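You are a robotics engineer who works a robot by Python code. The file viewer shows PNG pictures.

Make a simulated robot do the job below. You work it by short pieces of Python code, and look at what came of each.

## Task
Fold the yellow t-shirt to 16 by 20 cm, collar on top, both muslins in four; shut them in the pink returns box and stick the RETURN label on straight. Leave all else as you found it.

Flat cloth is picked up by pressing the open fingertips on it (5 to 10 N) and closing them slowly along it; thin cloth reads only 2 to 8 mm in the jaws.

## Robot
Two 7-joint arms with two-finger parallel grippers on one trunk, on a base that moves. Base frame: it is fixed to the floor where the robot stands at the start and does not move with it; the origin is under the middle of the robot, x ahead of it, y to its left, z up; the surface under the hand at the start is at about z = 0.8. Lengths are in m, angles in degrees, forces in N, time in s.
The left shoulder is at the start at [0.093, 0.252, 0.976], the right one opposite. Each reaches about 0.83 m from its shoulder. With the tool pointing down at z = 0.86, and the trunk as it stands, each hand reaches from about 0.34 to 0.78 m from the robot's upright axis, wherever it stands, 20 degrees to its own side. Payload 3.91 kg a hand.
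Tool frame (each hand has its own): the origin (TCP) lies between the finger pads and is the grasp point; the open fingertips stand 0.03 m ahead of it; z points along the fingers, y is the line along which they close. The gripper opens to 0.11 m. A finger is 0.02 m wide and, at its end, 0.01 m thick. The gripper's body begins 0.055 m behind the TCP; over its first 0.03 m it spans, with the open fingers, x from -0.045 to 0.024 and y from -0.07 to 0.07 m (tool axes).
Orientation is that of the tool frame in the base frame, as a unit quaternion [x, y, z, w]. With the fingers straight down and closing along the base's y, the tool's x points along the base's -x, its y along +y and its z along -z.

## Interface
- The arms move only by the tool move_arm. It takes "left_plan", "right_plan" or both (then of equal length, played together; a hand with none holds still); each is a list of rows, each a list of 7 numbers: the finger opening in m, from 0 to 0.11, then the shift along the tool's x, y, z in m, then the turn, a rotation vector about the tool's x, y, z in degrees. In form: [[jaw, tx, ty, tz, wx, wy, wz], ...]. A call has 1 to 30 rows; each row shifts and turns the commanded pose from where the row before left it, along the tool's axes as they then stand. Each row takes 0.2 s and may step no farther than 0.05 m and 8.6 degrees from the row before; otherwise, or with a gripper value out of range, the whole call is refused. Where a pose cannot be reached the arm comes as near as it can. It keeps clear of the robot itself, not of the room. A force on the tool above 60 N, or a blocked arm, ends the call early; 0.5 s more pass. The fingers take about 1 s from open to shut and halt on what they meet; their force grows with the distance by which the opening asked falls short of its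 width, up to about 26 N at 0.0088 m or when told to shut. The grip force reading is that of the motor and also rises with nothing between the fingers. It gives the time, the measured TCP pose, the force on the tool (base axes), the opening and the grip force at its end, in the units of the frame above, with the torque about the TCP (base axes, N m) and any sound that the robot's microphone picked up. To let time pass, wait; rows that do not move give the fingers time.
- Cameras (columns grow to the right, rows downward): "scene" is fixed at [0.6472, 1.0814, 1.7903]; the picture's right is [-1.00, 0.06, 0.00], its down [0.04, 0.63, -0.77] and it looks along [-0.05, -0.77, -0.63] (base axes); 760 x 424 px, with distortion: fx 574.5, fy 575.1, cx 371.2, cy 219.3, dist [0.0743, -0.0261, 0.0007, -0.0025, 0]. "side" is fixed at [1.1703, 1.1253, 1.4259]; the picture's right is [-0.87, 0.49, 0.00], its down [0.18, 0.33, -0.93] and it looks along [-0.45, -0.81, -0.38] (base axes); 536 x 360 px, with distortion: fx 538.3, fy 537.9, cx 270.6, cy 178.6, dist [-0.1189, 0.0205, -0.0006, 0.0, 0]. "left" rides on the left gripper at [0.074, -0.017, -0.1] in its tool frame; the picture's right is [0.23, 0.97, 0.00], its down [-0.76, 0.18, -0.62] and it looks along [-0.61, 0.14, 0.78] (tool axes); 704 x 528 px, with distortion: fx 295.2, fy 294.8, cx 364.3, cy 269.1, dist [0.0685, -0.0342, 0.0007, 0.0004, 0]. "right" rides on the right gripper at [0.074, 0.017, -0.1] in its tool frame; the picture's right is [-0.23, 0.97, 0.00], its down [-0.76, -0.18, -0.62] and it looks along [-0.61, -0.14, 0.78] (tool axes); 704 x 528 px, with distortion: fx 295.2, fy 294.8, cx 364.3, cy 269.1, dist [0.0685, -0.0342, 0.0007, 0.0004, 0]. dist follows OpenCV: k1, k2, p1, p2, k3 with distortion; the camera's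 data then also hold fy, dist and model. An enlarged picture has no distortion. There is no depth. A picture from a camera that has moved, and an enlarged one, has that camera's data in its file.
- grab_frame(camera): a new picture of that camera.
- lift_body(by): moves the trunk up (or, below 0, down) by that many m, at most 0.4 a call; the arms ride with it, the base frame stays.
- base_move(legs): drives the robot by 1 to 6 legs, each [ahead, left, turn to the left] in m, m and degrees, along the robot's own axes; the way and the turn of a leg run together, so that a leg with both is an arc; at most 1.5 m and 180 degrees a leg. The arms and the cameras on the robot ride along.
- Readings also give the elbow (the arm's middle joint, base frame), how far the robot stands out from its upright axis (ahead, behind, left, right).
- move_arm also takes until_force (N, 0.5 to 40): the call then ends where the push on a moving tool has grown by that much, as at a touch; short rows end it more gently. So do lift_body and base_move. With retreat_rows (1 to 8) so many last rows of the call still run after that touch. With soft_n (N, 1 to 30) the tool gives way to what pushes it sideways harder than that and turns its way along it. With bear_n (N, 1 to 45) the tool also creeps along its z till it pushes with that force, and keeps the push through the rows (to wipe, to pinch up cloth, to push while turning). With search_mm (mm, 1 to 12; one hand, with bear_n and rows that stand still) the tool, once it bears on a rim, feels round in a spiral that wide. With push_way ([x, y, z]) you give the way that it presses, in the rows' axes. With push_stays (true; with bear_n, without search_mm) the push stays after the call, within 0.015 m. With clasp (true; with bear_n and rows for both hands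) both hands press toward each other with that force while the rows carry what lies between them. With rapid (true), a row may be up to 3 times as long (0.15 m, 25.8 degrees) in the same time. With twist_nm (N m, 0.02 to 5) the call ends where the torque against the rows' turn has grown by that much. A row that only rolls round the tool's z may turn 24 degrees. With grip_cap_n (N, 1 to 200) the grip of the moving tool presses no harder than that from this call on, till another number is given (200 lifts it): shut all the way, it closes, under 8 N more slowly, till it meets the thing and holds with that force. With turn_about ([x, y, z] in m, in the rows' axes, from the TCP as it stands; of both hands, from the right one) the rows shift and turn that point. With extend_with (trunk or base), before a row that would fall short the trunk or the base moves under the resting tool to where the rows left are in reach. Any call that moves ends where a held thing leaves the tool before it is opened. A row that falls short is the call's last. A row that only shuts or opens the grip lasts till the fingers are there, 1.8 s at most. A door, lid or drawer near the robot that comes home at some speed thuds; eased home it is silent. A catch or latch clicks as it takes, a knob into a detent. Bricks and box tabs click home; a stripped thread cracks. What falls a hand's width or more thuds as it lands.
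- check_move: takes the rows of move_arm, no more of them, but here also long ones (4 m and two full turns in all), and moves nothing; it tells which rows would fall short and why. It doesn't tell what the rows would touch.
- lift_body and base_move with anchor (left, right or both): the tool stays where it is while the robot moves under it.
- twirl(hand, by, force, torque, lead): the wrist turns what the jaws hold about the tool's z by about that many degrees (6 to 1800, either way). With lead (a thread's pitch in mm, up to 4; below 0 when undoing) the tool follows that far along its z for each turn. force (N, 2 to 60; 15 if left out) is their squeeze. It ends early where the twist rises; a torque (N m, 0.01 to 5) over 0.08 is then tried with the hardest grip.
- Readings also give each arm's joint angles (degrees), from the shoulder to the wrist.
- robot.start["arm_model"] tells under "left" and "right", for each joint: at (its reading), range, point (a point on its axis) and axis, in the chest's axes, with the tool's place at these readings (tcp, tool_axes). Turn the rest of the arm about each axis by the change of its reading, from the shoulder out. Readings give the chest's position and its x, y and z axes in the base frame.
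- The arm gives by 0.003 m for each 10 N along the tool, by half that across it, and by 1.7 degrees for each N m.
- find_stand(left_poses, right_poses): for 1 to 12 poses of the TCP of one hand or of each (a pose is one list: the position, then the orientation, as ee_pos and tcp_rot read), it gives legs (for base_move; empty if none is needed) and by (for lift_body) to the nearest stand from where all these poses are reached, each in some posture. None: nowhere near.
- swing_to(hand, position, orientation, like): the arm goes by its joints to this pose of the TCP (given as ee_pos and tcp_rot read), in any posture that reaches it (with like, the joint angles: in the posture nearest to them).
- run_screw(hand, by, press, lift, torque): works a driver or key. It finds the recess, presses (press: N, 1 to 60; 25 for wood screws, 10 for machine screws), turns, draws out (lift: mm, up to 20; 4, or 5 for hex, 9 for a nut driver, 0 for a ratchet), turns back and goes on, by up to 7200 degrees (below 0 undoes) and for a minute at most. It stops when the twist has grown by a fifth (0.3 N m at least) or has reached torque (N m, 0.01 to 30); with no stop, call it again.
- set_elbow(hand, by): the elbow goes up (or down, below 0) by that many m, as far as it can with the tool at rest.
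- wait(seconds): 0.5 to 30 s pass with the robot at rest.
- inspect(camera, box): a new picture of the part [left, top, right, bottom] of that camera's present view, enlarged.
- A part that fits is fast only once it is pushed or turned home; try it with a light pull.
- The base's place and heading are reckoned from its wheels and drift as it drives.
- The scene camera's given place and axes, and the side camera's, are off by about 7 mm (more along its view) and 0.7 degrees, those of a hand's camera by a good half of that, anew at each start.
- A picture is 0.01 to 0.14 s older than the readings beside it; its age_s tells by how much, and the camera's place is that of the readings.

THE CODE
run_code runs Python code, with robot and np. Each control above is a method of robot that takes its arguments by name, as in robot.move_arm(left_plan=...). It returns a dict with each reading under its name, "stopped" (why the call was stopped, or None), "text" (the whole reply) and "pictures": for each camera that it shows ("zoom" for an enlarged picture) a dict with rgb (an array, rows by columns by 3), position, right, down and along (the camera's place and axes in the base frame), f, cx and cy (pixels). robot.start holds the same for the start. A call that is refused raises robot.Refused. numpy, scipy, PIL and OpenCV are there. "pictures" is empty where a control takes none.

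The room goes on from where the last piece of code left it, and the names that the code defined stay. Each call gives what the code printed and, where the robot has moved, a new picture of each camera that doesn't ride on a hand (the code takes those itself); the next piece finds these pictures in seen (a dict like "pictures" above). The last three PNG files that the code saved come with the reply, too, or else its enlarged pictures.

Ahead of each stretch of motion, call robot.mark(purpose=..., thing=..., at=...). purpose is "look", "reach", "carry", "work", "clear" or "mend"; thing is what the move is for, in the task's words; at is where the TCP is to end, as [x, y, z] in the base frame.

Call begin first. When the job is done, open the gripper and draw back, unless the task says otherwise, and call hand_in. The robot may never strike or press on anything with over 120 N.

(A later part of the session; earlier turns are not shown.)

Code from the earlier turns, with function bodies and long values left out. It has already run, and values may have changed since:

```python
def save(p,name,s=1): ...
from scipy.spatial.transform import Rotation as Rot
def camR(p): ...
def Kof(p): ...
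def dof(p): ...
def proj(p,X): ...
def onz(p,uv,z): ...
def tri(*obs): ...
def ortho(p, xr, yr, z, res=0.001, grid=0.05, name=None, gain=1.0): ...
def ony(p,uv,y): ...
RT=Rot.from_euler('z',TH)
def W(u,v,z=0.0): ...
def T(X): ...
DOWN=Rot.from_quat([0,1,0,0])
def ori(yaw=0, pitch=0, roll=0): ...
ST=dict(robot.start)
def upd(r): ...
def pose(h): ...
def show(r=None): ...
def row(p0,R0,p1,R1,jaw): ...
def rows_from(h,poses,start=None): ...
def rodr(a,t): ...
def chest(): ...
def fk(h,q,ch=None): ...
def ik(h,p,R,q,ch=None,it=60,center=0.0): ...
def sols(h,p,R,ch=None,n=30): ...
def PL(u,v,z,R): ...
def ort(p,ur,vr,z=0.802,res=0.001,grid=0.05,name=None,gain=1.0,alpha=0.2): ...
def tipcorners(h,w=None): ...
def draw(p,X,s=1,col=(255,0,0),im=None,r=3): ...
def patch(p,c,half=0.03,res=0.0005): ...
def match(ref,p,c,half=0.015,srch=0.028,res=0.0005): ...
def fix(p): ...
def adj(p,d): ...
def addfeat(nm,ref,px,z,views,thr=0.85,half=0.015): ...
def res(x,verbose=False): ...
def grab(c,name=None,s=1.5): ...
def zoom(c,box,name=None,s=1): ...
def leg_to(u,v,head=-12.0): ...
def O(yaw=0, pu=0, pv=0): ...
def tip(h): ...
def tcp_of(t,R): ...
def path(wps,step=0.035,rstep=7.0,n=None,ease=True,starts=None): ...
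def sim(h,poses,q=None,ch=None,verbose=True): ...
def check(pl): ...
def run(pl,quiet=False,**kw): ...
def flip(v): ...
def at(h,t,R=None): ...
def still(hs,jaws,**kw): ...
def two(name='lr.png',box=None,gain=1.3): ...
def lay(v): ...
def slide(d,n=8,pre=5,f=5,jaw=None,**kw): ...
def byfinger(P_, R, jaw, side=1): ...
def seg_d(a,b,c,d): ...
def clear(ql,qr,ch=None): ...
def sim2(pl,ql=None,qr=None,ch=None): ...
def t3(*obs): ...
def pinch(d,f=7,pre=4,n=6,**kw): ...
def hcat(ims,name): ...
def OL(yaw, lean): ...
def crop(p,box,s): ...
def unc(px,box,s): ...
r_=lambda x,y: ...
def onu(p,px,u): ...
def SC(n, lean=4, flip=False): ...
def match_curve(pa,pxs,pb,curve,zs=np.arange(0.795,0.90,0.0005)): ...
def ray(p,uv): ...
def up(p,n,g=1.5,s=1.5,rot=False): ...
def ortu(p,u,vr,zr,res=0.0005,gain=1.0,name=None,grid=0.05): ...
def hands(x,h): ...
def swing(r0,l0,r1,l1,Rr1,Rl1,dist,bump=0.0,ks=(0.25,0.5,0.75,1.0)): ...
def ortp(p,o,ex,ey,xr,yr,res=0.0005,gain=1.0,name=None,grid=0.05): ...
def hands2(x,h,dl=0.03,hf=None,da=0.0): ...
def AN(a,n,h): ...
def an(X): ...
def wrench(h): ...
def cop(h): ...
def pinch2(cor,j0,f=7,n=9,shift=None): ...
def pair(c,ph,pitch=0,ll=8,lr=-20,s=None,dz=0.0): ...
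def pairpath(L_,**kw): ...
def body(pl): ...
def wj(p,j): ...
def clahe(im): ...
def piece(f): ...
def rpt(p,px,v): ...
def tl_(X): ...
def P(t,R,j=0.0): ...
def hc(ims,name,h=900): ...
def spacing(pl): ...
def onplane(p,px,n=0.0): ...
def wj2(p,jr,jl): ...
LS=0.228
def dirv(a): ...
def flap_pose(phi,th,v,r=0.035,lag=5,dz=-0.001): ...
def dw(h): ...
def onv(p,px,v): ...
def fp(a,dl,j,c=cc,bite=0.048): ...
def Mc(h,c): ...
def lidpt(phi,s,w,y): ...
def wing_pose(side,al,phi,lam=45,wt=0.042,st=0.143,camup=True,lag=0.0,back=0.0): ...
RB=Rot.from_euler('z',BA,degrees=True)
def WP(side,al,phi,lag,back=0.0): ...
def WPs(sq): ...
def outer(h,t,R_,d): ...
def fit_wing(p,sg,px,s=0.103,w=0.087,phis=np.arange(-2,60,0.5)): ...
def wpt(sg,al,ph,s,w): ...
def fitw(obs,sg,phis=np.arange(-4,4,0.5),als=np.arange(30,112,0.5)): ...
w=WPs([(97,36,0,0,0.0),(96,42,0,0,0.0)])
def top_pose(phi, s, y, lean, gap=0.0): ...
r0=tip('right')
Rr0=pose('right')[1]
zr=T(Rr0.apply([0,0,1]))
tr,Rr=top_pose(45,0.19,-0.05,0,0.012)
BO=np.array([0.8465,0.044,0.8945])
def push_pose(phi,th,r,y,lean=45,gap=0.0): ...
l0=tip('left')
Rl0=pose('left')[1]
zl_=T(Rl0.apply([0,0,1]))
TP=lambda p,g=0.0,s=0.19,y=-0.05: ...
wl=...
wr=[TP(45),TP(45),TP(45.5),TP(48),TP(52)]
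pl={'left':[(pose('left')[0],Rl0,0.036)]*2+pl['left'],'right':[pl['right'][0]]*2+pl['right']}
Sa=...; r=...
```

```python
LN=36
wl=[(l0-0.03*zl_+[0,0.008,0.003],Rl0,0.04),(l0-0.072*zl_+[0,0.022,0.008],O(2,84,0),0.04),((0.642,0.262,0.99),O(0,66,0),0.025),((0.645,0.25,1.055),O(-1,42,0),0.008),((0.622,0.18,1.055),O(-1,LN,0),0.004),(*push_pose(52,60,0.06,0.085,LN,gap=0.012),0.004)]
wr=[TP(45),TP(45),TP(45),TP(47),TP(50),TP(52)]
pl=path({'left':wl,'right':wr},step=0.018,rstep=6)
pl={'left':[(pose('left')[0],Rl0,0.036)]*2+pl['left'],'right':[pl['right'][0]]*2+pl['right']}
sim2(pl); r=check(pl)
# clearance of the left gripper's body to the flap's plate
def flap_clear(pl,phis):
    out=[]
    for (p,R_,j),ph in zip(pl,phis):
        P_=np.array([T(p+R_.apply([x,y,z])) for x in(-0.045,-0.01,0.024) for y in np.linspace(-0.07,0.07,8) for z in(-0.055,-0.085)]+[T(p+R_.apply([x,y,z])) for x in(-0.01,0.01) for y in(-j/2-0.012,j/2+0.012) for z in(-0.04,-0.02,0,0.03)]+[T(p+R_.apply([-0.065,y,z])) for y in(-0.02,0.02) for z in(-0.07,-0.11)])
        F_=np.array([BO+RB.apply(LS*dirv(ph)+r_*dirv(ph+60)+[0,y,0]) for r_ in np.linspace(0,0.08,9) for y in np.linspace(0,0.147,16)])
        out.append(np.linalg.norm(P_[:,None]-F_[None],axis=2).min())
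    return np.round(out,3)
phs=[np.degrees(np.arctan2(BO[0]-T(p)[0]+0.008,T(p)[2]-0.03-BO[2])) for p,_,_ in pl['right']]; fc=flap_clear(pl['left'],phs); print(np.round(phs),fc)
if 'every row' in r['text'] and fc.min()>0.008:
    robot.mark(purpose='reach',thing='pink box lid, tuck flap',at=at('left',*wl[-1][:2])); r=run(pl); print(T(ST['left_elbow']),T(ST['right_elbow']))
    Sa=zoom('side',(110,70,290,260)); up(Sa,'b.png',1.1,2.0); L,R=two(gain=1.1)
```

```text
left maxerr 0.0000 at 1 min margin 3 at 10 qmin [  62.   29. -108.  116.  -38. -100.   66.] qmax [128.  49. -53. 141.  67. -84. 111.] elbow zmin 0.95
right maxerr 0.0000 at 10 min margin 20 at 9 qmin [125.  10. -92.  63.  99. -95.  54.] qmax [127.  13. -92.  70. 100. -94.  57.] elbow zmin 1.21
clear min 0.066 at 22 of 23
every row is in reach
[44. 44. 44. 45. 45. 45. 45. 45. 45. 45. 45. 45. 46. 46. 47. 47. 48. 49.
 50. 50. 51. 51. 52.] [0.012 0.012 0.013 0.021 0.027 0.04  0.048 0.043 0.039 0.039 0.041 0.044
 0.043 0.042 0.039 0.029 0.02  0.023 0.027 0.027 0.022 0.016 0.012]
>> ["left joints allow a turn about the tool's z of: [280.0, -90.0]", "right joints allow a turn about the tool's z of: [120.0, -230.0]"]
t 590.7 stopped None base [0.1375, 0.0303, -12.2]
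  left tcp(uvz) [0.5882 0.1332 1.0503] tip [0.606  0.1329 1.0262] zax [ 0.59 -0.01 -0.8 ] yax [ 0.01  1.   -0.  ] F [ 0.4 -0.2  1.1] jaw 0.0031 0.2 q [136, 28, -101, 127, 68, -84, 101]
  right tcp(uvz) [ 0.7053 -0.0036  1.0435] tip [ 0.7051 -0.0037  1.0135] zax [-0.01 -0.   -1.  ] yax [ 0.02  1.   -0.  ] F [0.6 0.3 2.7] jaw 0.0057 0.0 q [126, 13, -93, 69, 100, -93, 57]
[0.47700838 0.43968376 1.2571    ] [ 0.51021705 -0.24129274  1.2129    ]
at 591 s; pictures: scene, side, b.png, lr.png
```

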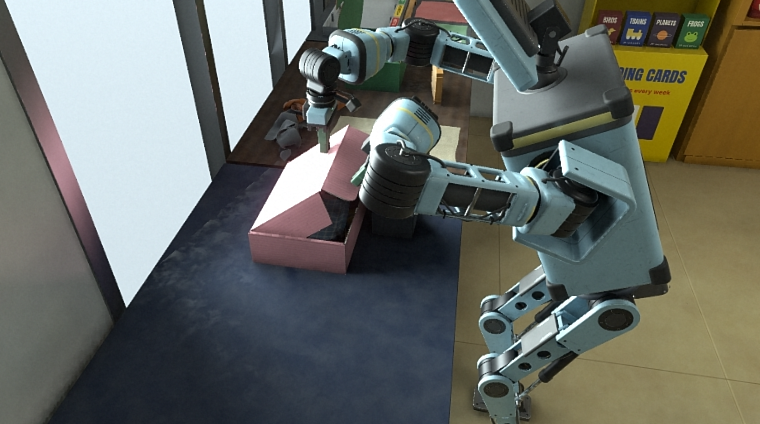

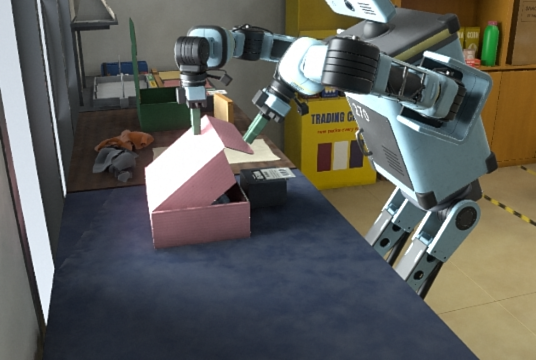

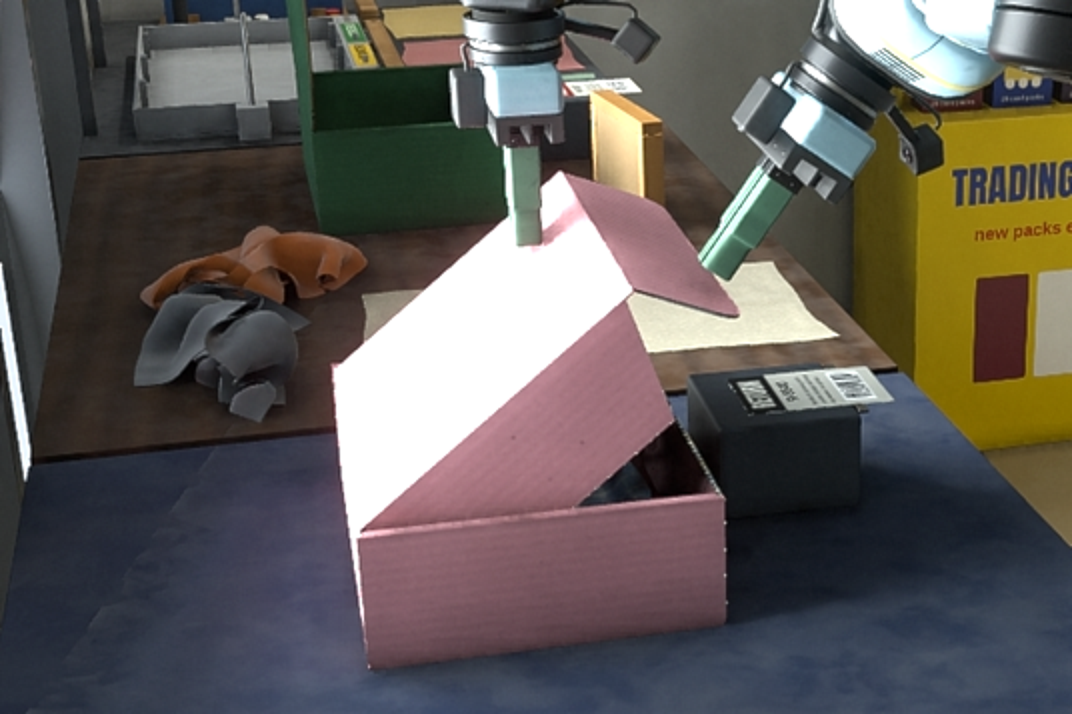

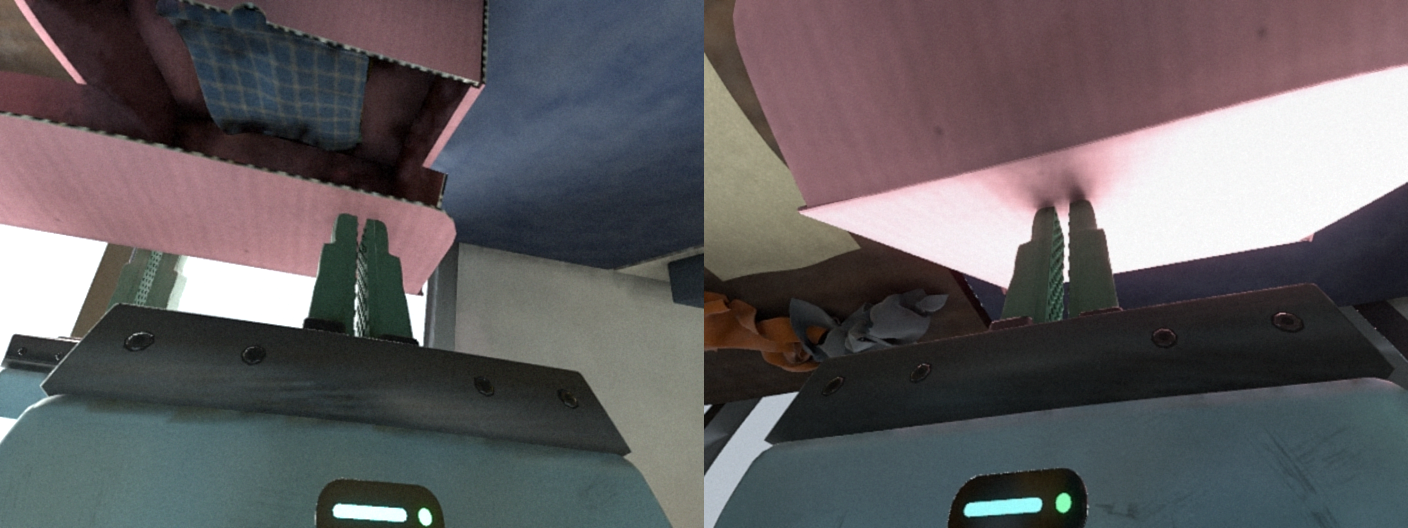

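```python
BO=np.array([0.845,0.044,0.8945])
def push2(phi,th,r,y,R_,gap=0.0,j=0.004):
    a=phi+th; n=RB.apply(dirv(a-90)); C=np.array([T(R_.apply([x,yy,0])) for x in(-0.008,0.008) for yy in(-j/2-0.008,j/2+0.008)]); k=np.argmin(C@n)
    c=C[k]; c=c-np.array([0,c[1],0])
    return BO+RB.apply(LS*dirv(phi)+r*dirv(a)+np.array([0,y,0]))+n*(0.0015+gap)-c,R_,j
Rp=lambda pu,pv: O(-1,pu,pv)
seq=[(53,60,0.062,0.045,Rp(36,-14),0.006),(54,64,0.064,0.03,Rp(38,-18),0),(56,80,0.064,0.03,Rp(43,-18),0),(59,95,0.063,0.03,Rp(48,-18),0),(62,106,0.06,0.03,Rp(50,-18),0)]
wl=[push2(*s) for s in seq]; wr=[TP(s[0]) for s in seq]; print([x[0].round(3) for x in wl])
pl=path({'left':wl,'right':wr},step=0.009,rstep=4); print(len(pl['left'])); sim2(pl); r=check(pl)
if 'every row' in r['text']:
    robot.mark(purpose='work',thing='pink box lid (fold the tuck flap in)',at=at('left',*wl[-1][:2])); r=run(pl)
    Sa=zoom('side',(130,120,290,255)); up(Sa,'b.png',1.1,2.0); L,R=two(gain=1.1)
```

```text
[array([0.609, 0.093, 1.021]), array([0.609, 0.078, 1.007]), array([0.604, 0.078, 0.974]), array([0.614, 0.078, 0.953]), array([0.624, 0.078, 0.94 ])]
17
left maxerr 0.0000 at 8 min margin 12 at 11 qmin [ 95.  29. -97. 127.  20. -86.  97.] qmax [132.  31. -87. 132.  66. -80. 102.] elbow zmin 1.05
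right maxerr 0.0000 at 0 min margin 22 at 1 qmin [123.  13. -93.  69.  97. -93.  57.] qmax [125.  16. -92.  77. 100. -91.  62.] elbow zmin 1.20
clear min 0.050 at 6 of 17
every row is in reach
>> ["left joints allow a turn about the tool's z of: [340.0, -140.0]", "right joints allow a turn about the tool's z of: [110.0, -230.0]"]
t 594.4 stopped None base [0.1375, 0.0303, -12.2]
  left tcp(uvz) [0.6012 0.0863 0.9587] tip [0.6237 0.078  0.9407] zax [ 0.75 -0.28 -0.6 ] yax [ 0.14  0.95 -0.26] F [-0.6 -0.   2.2] jaw 0.0031 0.1 q [118, 27, -110, 129, 25, -75, 118]
  right tcp(uvz) [ 0.6847 -0.0035  1.0147] tip [ 0.6848 -0.0036  0.9847] zax [ 0. -0. -1.] yax [ 0.02  1.   -0.  ] F [-0.3 -0.3  0.7] jaw 0.0057 0.1 q [123, 16, -94, 77, 98, -90, 62]
at 595 s; pictures: scene, side, b.png, lr.png
```

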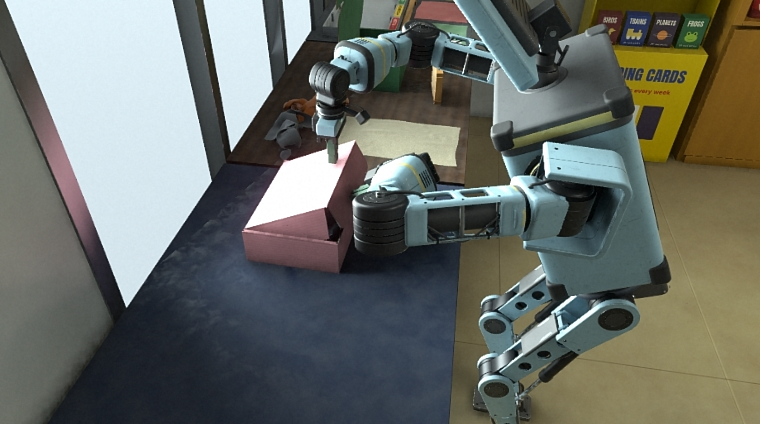

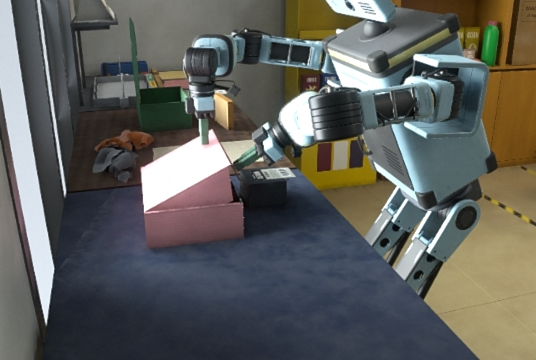

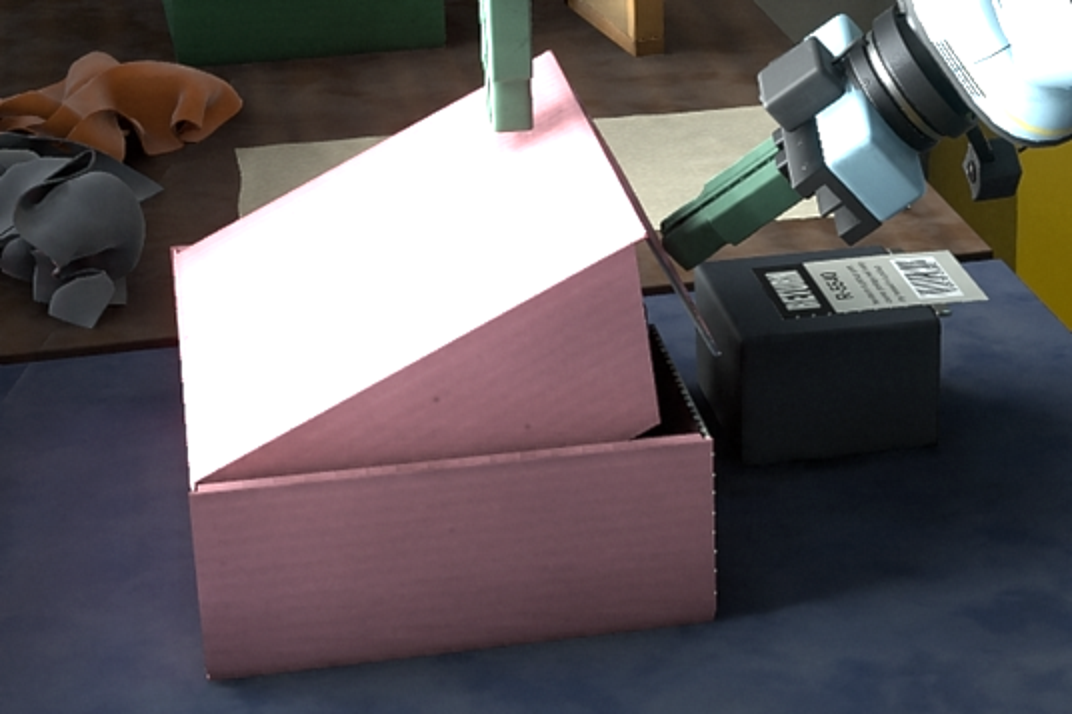

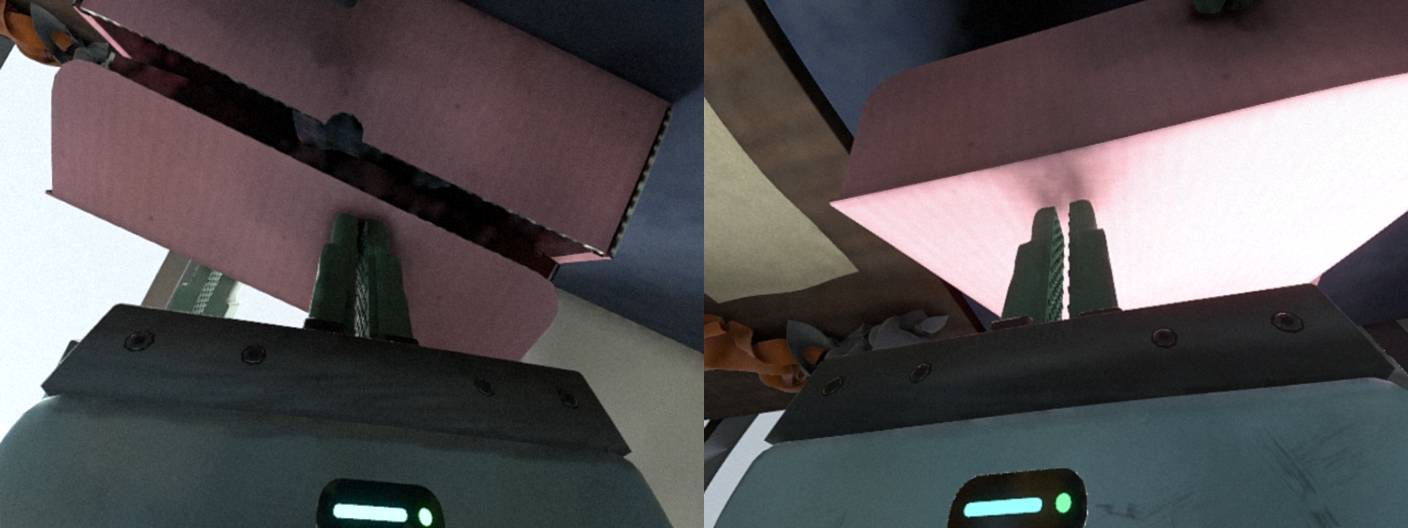

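```python
def lidstate(S_,hp,cp,fp_,rp):
    H,C,F,Rm=[rpt(S_,np.array(px)/2,v) for px,v in((hp,0.19),(cp,0.19),(fp_,0.186),(rp,0.198))]
    ph=np.degrees(np.arctan2(H[0]-C[0],C[2]-H[2])); a=np.degrees(np.arctan2(C[0]-F[0],F[2]-C[2]))%360
    print('hinge',H.round(4),'crease',C.round(4),'flap end',F.round(4),'rim',Rm.round(4),'phi %.1f theta %.1f'%(ph,a-ph)); return H,ph,a-ph
lidstate(Sa,(194,487),(646,237),(718,354),(711,437))
print('L cam: front rim corners', T(onz(L,(612,257),0.893)).round(4), T(onz(L,(74,5),0.893)).round(4), 'notch', T(onz(L,(345,135),0.893)).round(4))
print('R cam: hinge corner', T(onz(R,(1320-704,279),0.893)).round(4))
Cz=zoom('scene',(220,120,400,290)); up(Cz,'a.png',1.1,1.8);
```

```text
hinge [0.862  0.19   0.8947] crease [0.6555 0.19   0.9897] flap end [0.6223 0.186  0.9271] rim [0.6294 0.198  0.8914] phi 65.3 theta 86.8
L cam: front rim corners [0.637  0.2065 0.893 ] [ 0.6272 -0.1114  0.893 ] notch [0.6341 0.0477 0.893 ]
R cam: hinge corner [0.8577 0.2008 0.893 ]
at 595 s; pictures: a.png
```

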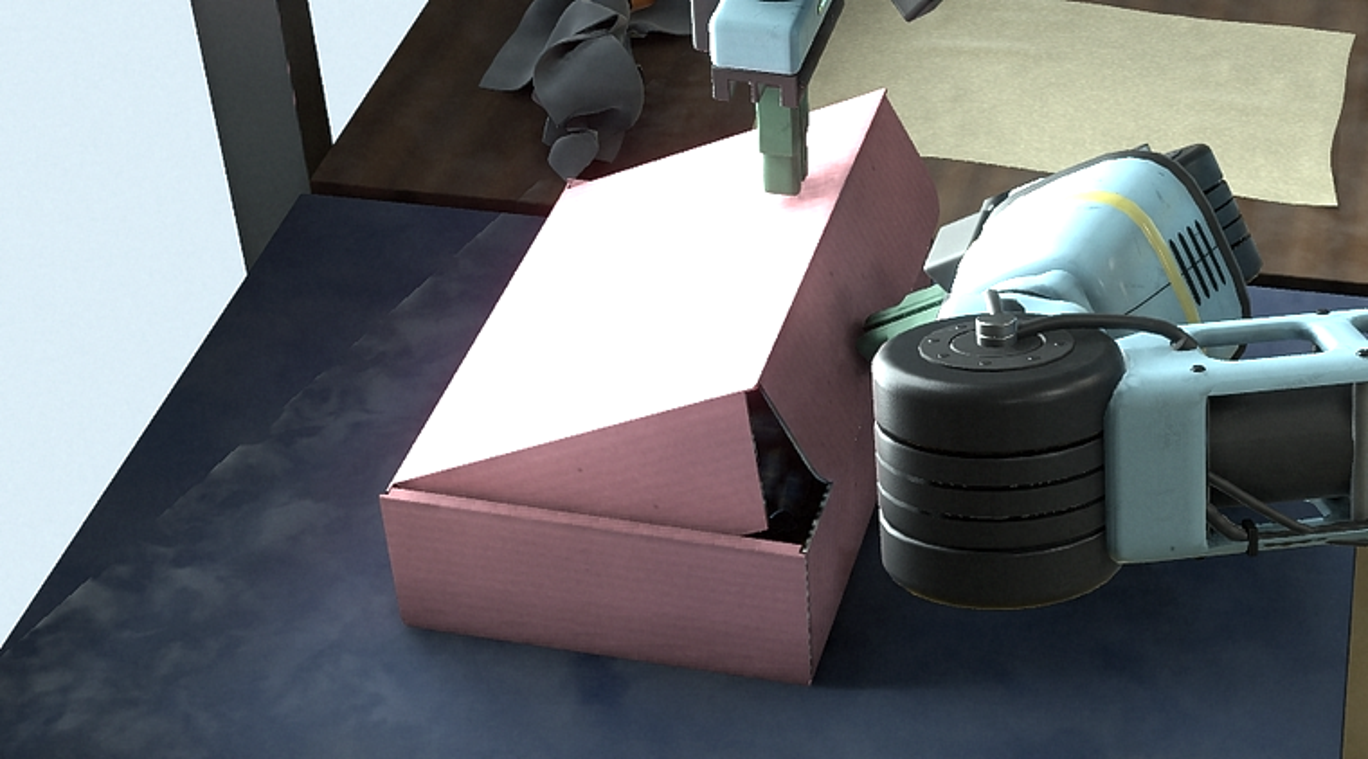

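```python
BO=np.array([0.863,0.047,0.8945]); BA=-1.8; RB=Rot.from_euler('z',BA,degrees=True)
TP=lambda p,g=0.0,s=0.15,y=-0.01:(*top_pose(p,s,y,0,g),0.004)
pl=path({'right':[TP(65,0.007,0.175,-0.03),TP(65,0.003),TP(66.5)]},step=0.012); sim('right',pl['right'])
robot.mark(purpose='work',thing='pink box lid (hold it down)',at=at('right',*TP(66.5)[:2])); r=run(pl)
Rl=pose('left')[1]
wl=[push2(66,96,0.051,0.031,Rl),push2(66,107,0.046,0.031,Rl)]; print([x[0].round(4) for x in wl])
pl=path({'left':wl},step=0.004)
robot.mark(purpose='work',thing='pink box lid (fold the tuck flap in)',at=at('left',*wl[-1][:2])); r=run(pl)
Sa=zoom('side',(130,120,290,255)); up(Sa,'b.png',1.1,2.0); L,R=two(gain=1.3)
```

```text
right maxerr 0.0000 at 3 min margin 24 at 6 qmin [118.   1. -93.  52.  92. -91.  52.] qmax [123.  15. -91.  76.  98. -91.  62.] elbow zmin 1.17
>> ["right joints allow a turn about the tool's z of: [120.0, -220.0]"]
t 596.6 stopped None base [0.1375, 0.0303, -12.2]
  left tcp(uvz) [0.6009 0.0865 0.9584] tip [0.6234 0.0783 0.9403] zax [ 0.75 -0.27 -0.6 ] yax [ 0.14  0.96 -0.26] F [-1.4 -0.1  1. ] jaw 0.0031 0.0 q [118, 27, -110, 129, 26, -75, 118]
  right tcp(uvz) [0.7354 0.0415 0.9881] tip [0.7356 0.0415 0.9581] zax [ 0.  0. -1.] yax [0.03 1.   0.  ] F [ 1.  -0.8  3.5] jaw 0.0057 0.1 q [119, 2, -94, 53, 96, -89, 52]
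[array([0.632 , 0.0851, 0.9358]), array([0.6421, 0.0848, 0.9383])]
>> ["left joints allow a turn about the tool's z of: [330.0, -150.0]"]
t 598.7 stopped None base [0.1375, 0.0303, -12.2]
  left tcp(uvz) [0.6189 0.0927 0.9549] tip [0.6413 0.0846 0.9366] zax [ 0.75 -0.27 -0.61] yax [ 0.14  0.96 -0.26] F [-3.6  0.1 -1.5] jaw 0.0031 0.7 q [118, 28, -110, 126, 26, -72, 116]
  right tcp(uvz) [0.7355 0.0416 0.9883] tip [0.7357 0.0416 0.9583] zax [ 0.01  0.   -1.  ] yax [0.03 1.   0.  ] F [ 3.8 -0.2  4. ] jaw 0.0057 0.7 q [119, 2, -94, 53, 96, -89, 53]
at 599 s; pictures: scene, side, b.png, lr.png
```

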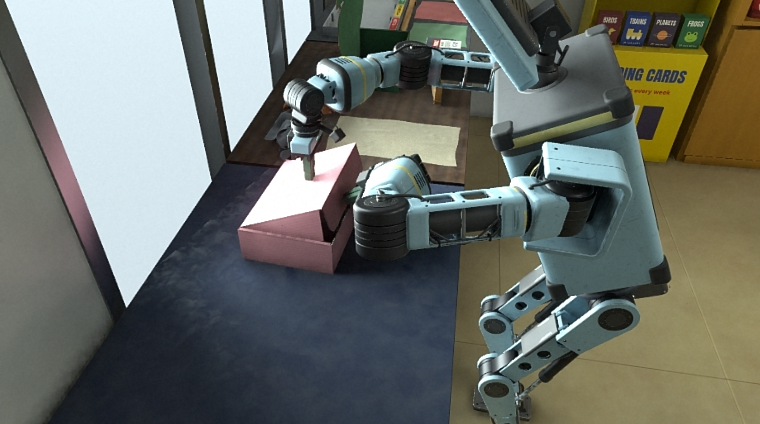

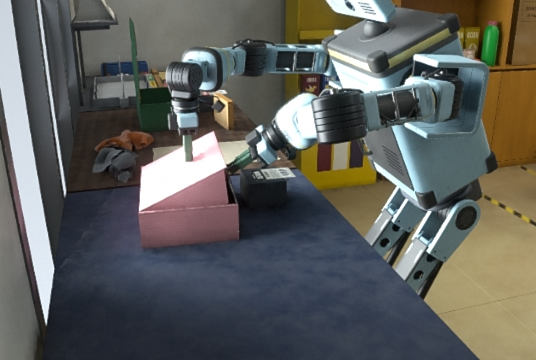

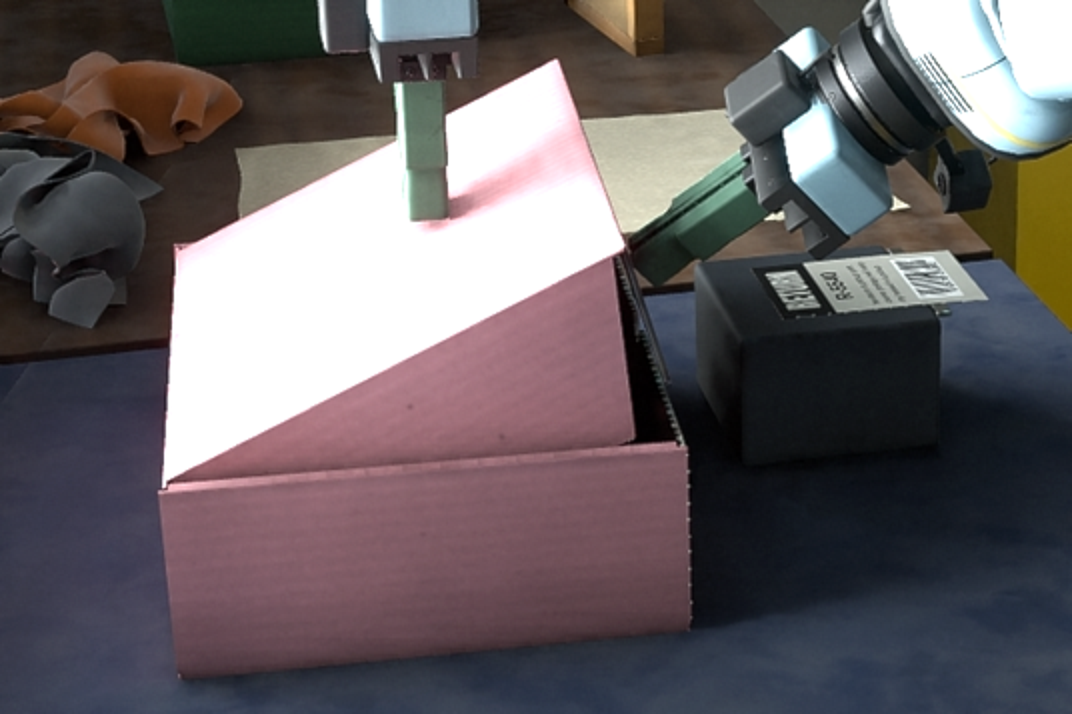

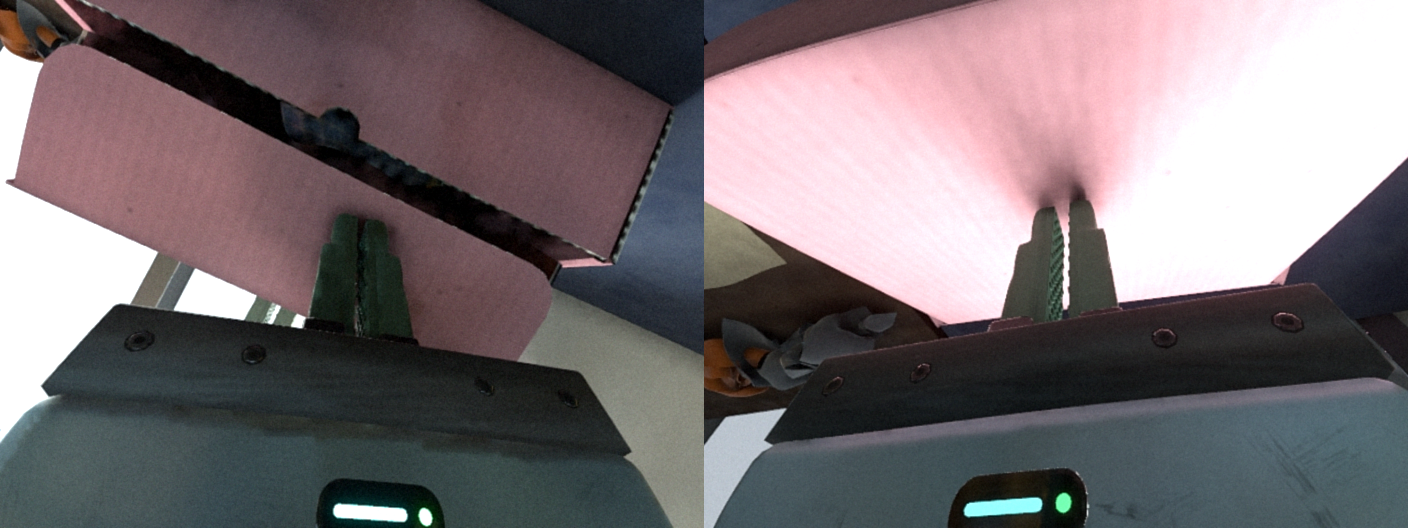

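```python
lidstate(Sa,(164,486),(626,249),(667,384),(686,445))
a=T(onz(L,(613,263),0.893)); b=T(onz(L,(170,45),0.893)); print(a.round(4),b.round(4),np.degrees(np.arctan2(b[0]-a[0],a[1]-b[1])))
Zl=zoom('left',(440,170,660,335)); up(Zl,'a.png',1.6,1.5)
Sz=zoom('side',(205,150,255,200)); up(Sz,'b.png',1.5,2.0);
```

```text
hinge [0.8747 0.19   0.897 ] crease [0.6648 0.19   0.9849] flap end [0.6467 0.186  0.9152] rim [0.6413 0.198  0.8889] phi 67.3 theta 98.2
[0.6508 0.2125 0.893 ] [ 0.6338 -0.0361  0.893 ] -3.915469996058111
at 599 s; pictures: a.png, b.png
```

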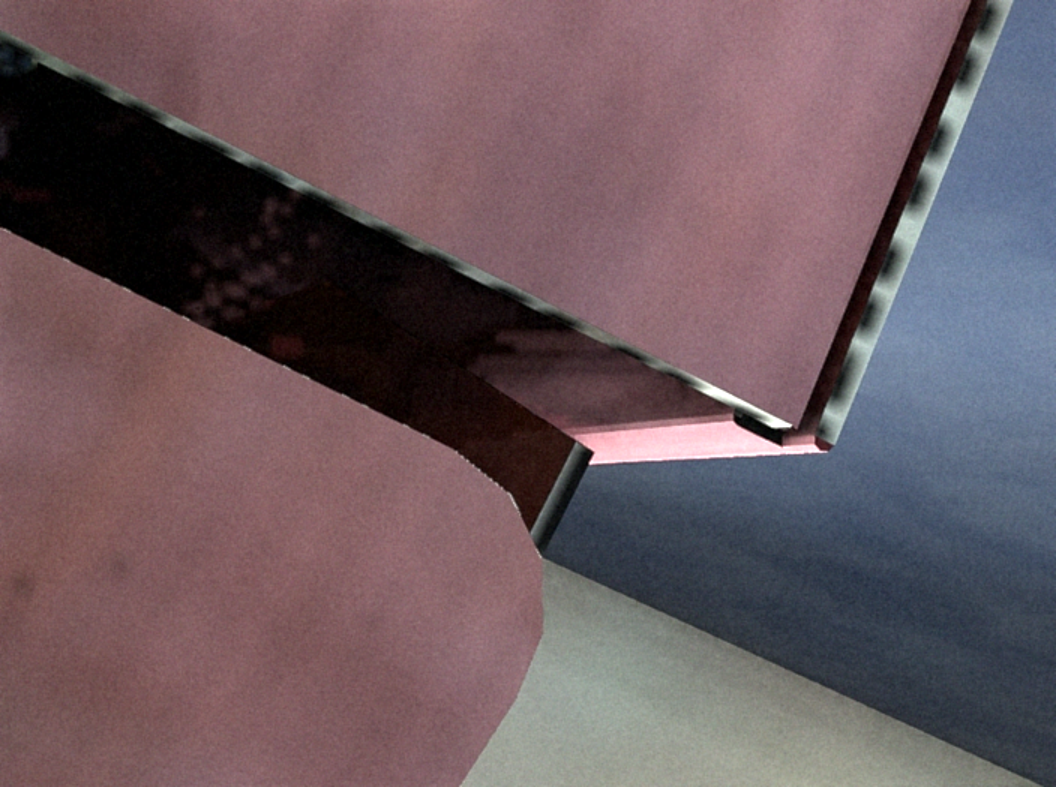

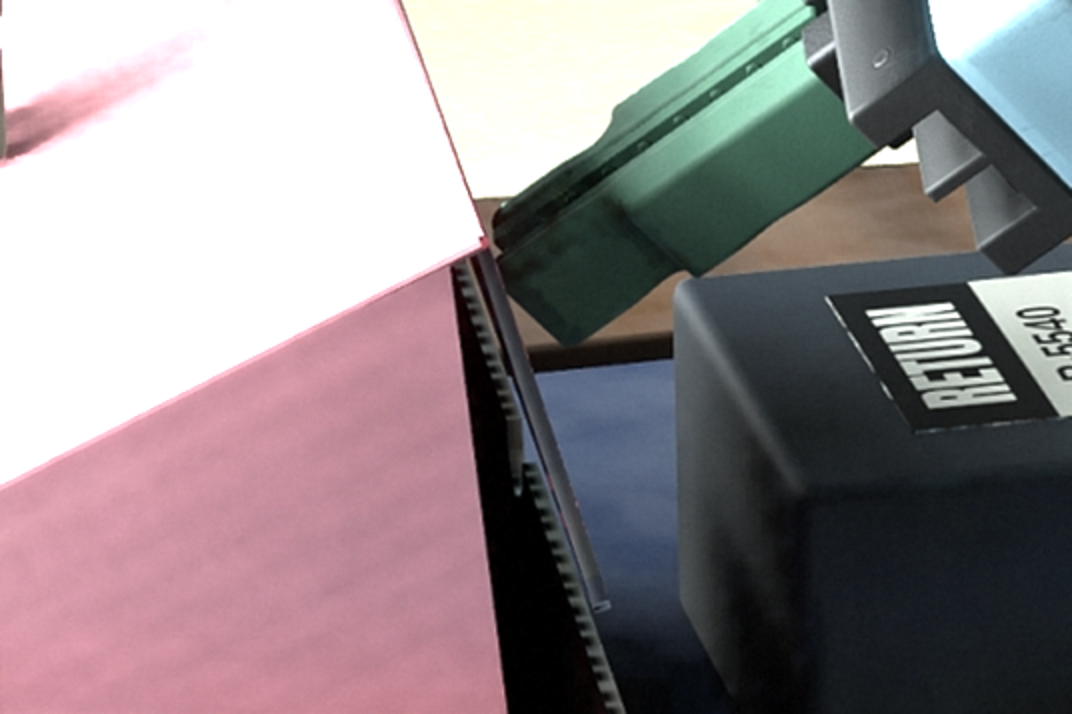

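```python
l0=tip('left')
pl=path({'left':[(l0+[0.0085,-0.006,0.0005],None,0.004)]},step=0.003)
robot.mark(purpose='work',thing='pink box lid (fold the tuck flap in)',at=at('left',l0+[0.0085,-0.006,0])); r=run(pl)
Sa=zoom('side',(130,120,290,255)); up(Sa,'b.png',1.1,2.0); L,R=two(gain=1.3)
```

```text
>> ["left joints allow a turn about the tool's z of: [330.0, -150.0]"]
t 599.9 stopped None base [0.1375, 0.0303, -12.2]
  left tcp(uvz) [0.6286 0.087  0.9573] tip [0.6511 0.0788 0.9392] zax [ 0.75 -0.27 -0.6 ] yax [ 0.14  0.96 -0.26] F [-1.6  0.5  1.6] jaw 0.0031 0.0 q [118, 27, -109, 124, 26, -71, 115]
  right tcp(uvz) [0.7345 0.0418 0.9865] tip [0.7345 0.0418 0.9565] zax [ 0.  0. -1.] yax [0.03 1.   0.  ] F [ 1.  -0.4  1.4] jaw 0.0057 0.1 q [119, 2, -94, 53, 96, -89, 53]
at 600 s; pictures: scene, side, b.png, lr.png
```

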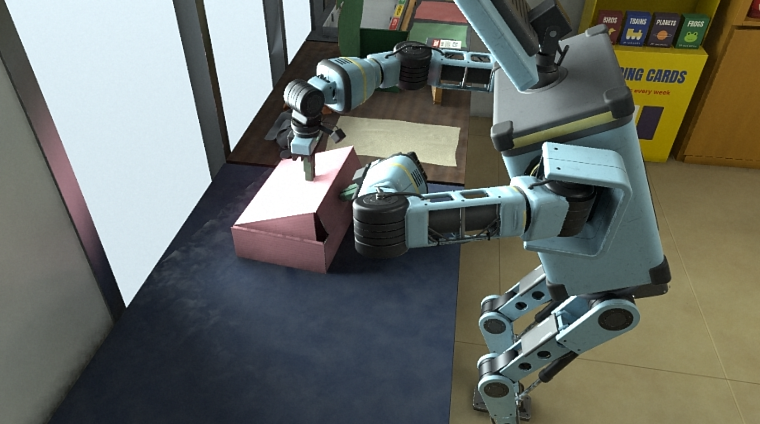

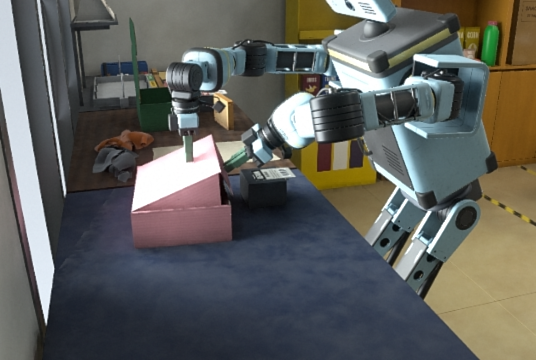

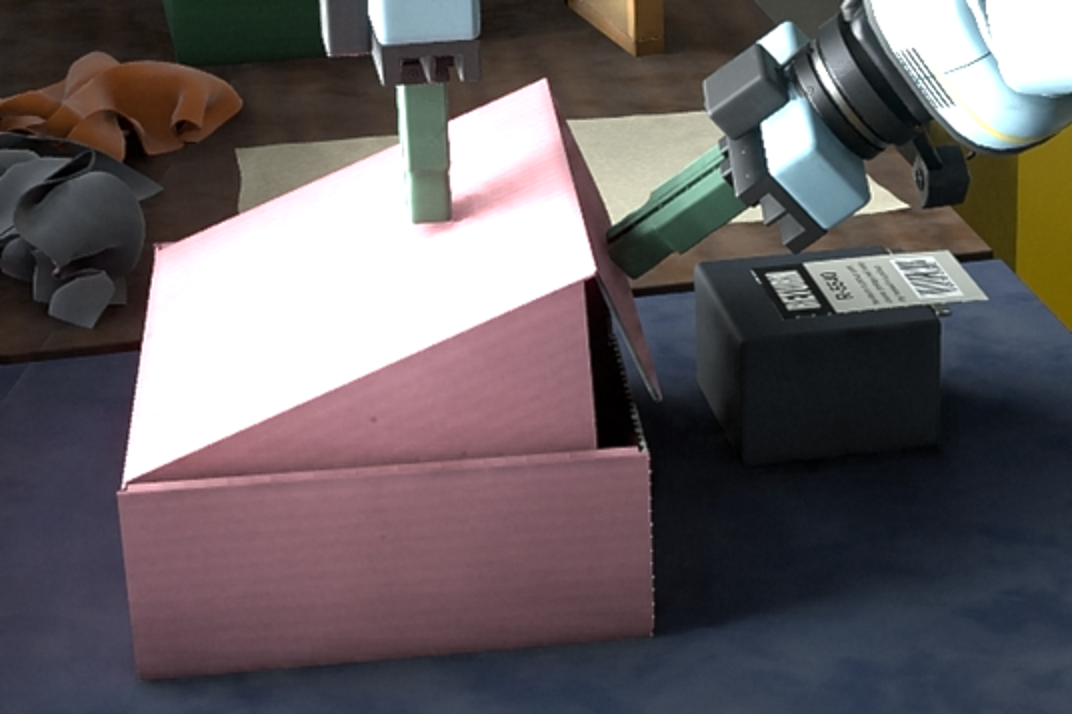

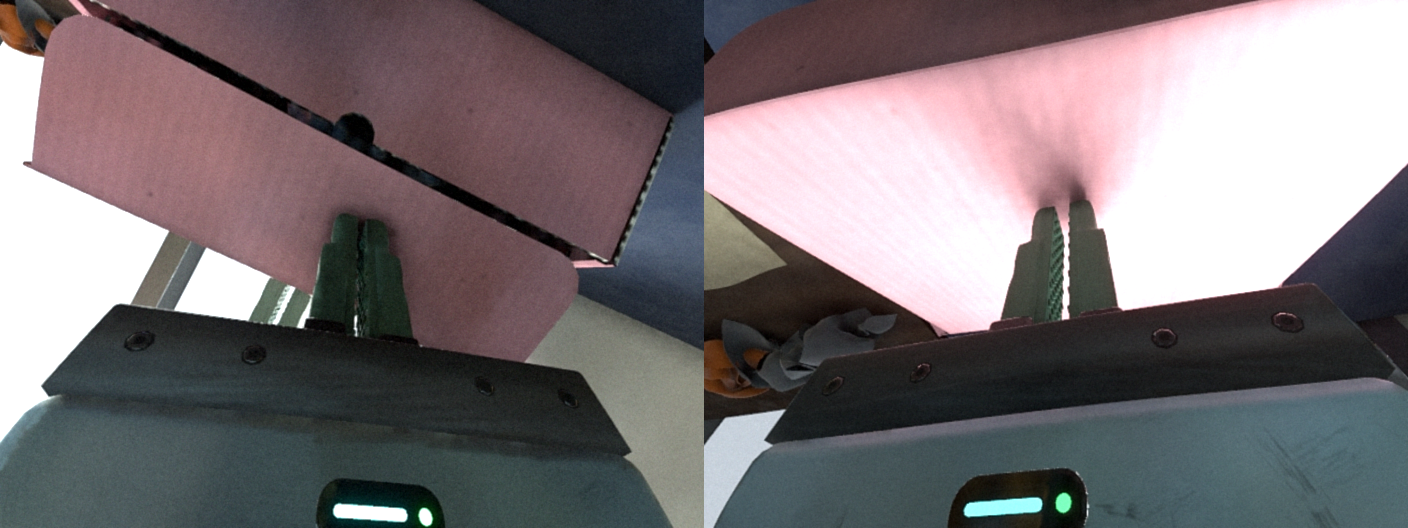

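```python
lidstate(Sa,(124,487),(596,274),(659,401),(648,452))
a=T(onz(L,(614,264),0.893)); b=T(onz(L,(120,14),0.893)); ang=np.degrees(np.arctan2(b[0]-a[0],a[1]-b[1])); print(a.round(4),b.round(4),ang)
Cz=zoom('scene',(220,120,400,290)); up(Cz,'a.png',1.0,1.8);
```

```text
hinge [0.8916 0.19   0.8988] crease [0.6788 0.19   0.9745] flap end [0.6507 0.186  0.9072] rim [0.6592 0.198  0.8878] phi 70.4 theta 86.9
[0.6677 0.2123 0.893 ] [ 0.6411 -0.0686  0.893 ] -5.416572580887981
at 600 s; pictures: a.png
```

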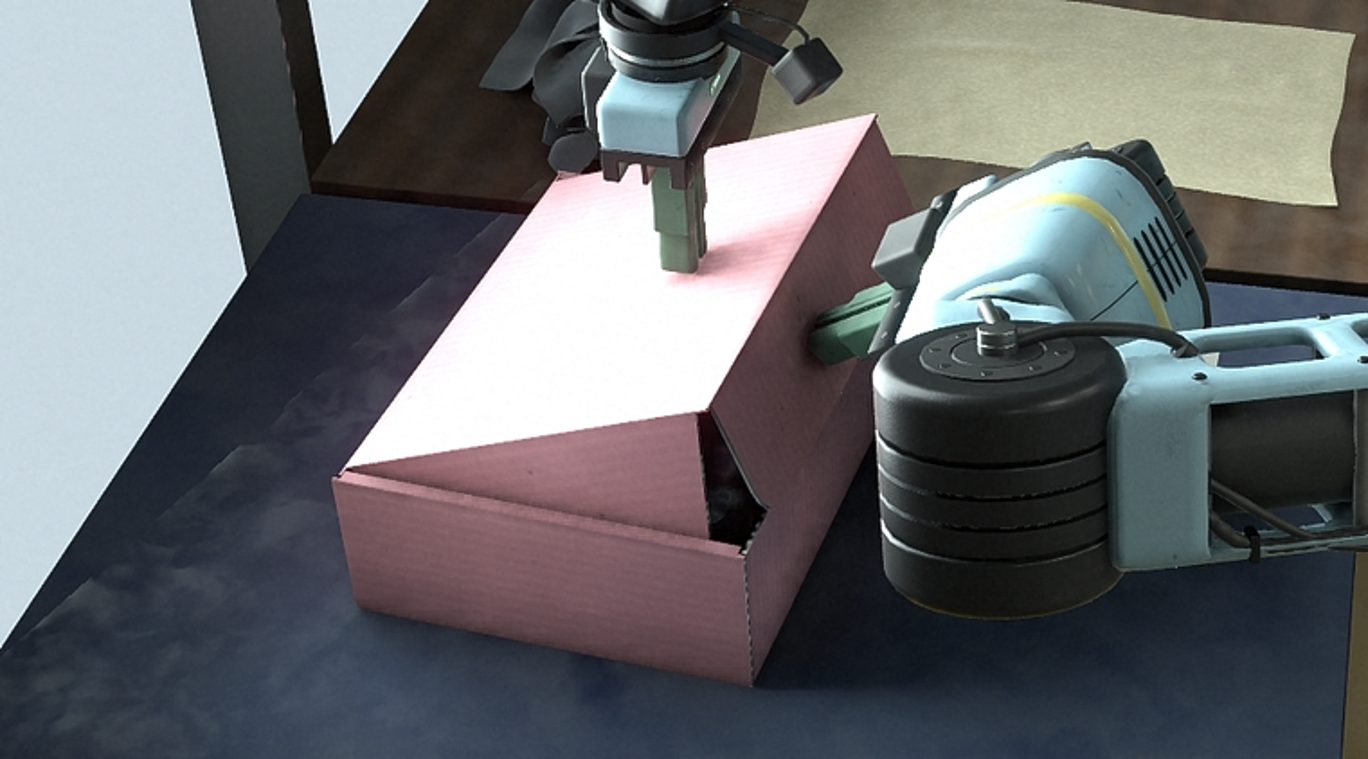

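```python
BO=np.array([0.8827,0.032,0.8945]); BA=-5.4; RB=Rot.from_euler('z',BA,degrees=True)
def TP2(p,s,y,lean,g=0.0): return (*top_pose(p,s,y,lean,g),0.004)
print(TP2(70.4,0.167,-0.005,0)[0],tip('right'))
l0=tip('left'); Rl=O(-1,56,-17)
wr=[TP2(69,0.165,-0.003,1),TP2(66,0.13,0.018,11,0.001),TP2(66,0.083,0.035,21,0.0)]
wl=[(l0+[-0.022,0,0.004],None,0.004),(l0+[-0.05,0,0.006],O(-1,53,-17),0.004),(l0+[-0.068,0.003,0.006],Rl,0.004)]
pl=path({'right':wr,'left':wl},step=0.01,rstep=4); sim2(pl); r=check(pl)
if 'every row' in r['text']:
    robot.mark(purpose='mend',thing='pink box lid (hold it nearer the hinge)',at=at('right',*wr[-1][:2])); r=run(pl)
    Sa=zoom('side',(120,110,290,255)); up(Sa,'b.png',1.1,2.0); L,R=two(gain=1.3)
```

```text
[0.73423649 0.04101164 0.95240453] [0.7345154  0.04182109 0.95650006]
left maxerr 0.0000 at 10 min margin 7 at 12 qmin [  84.   28. -102.  125.    6.  -95.   93.] qmax [111.  30. -83. 137.  25. -74. 109.] elbow zmin 1.00
right maxerr 0.0000 at 4 min margin 16 at 12 qmin [112.  -7. -93.  41.  68. -90.  54.] qmax [119.   2. -86.  54.  94. -78.  58.] elbow zmin 1.14
clear min 0.057 at 0 of 13
every row is in reach
>> ["left joints allow a turn about the tool's z of: [140.0, -140.0]", "right joints allow a turn about the tool's z of: [110.0, -220.0]"]
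t 603.3 stopped None base [0.1375, 0.0303, -12.2]
  left tcp(uvz) [0.5593 0.0883 0.9607] tip [0.5838 0.0811 0.945 ] zax [ 0.82 -0.24 -0.52] yax [ 0.13  0.96 -0.23] F [ 1.1 -0.3  1. ] jaw 0.0031 0.0 q [116, 23, -112, 136, 18, -90, 124]
  right tcp(uvz) [0.8085 0.0737 0.961 ] tip [0.819  0.0726 0.9329] zax [ 0.35 -0.04 -0.94] yax [ 0.1  1.  -0. ] F [-0.1  0.1  0.4] jaw 0.0057 0.0 q [117, -8, -101, 40, 83, -73, 56]
at 603 s; pictures: scene, side, b.png, lr.png
```

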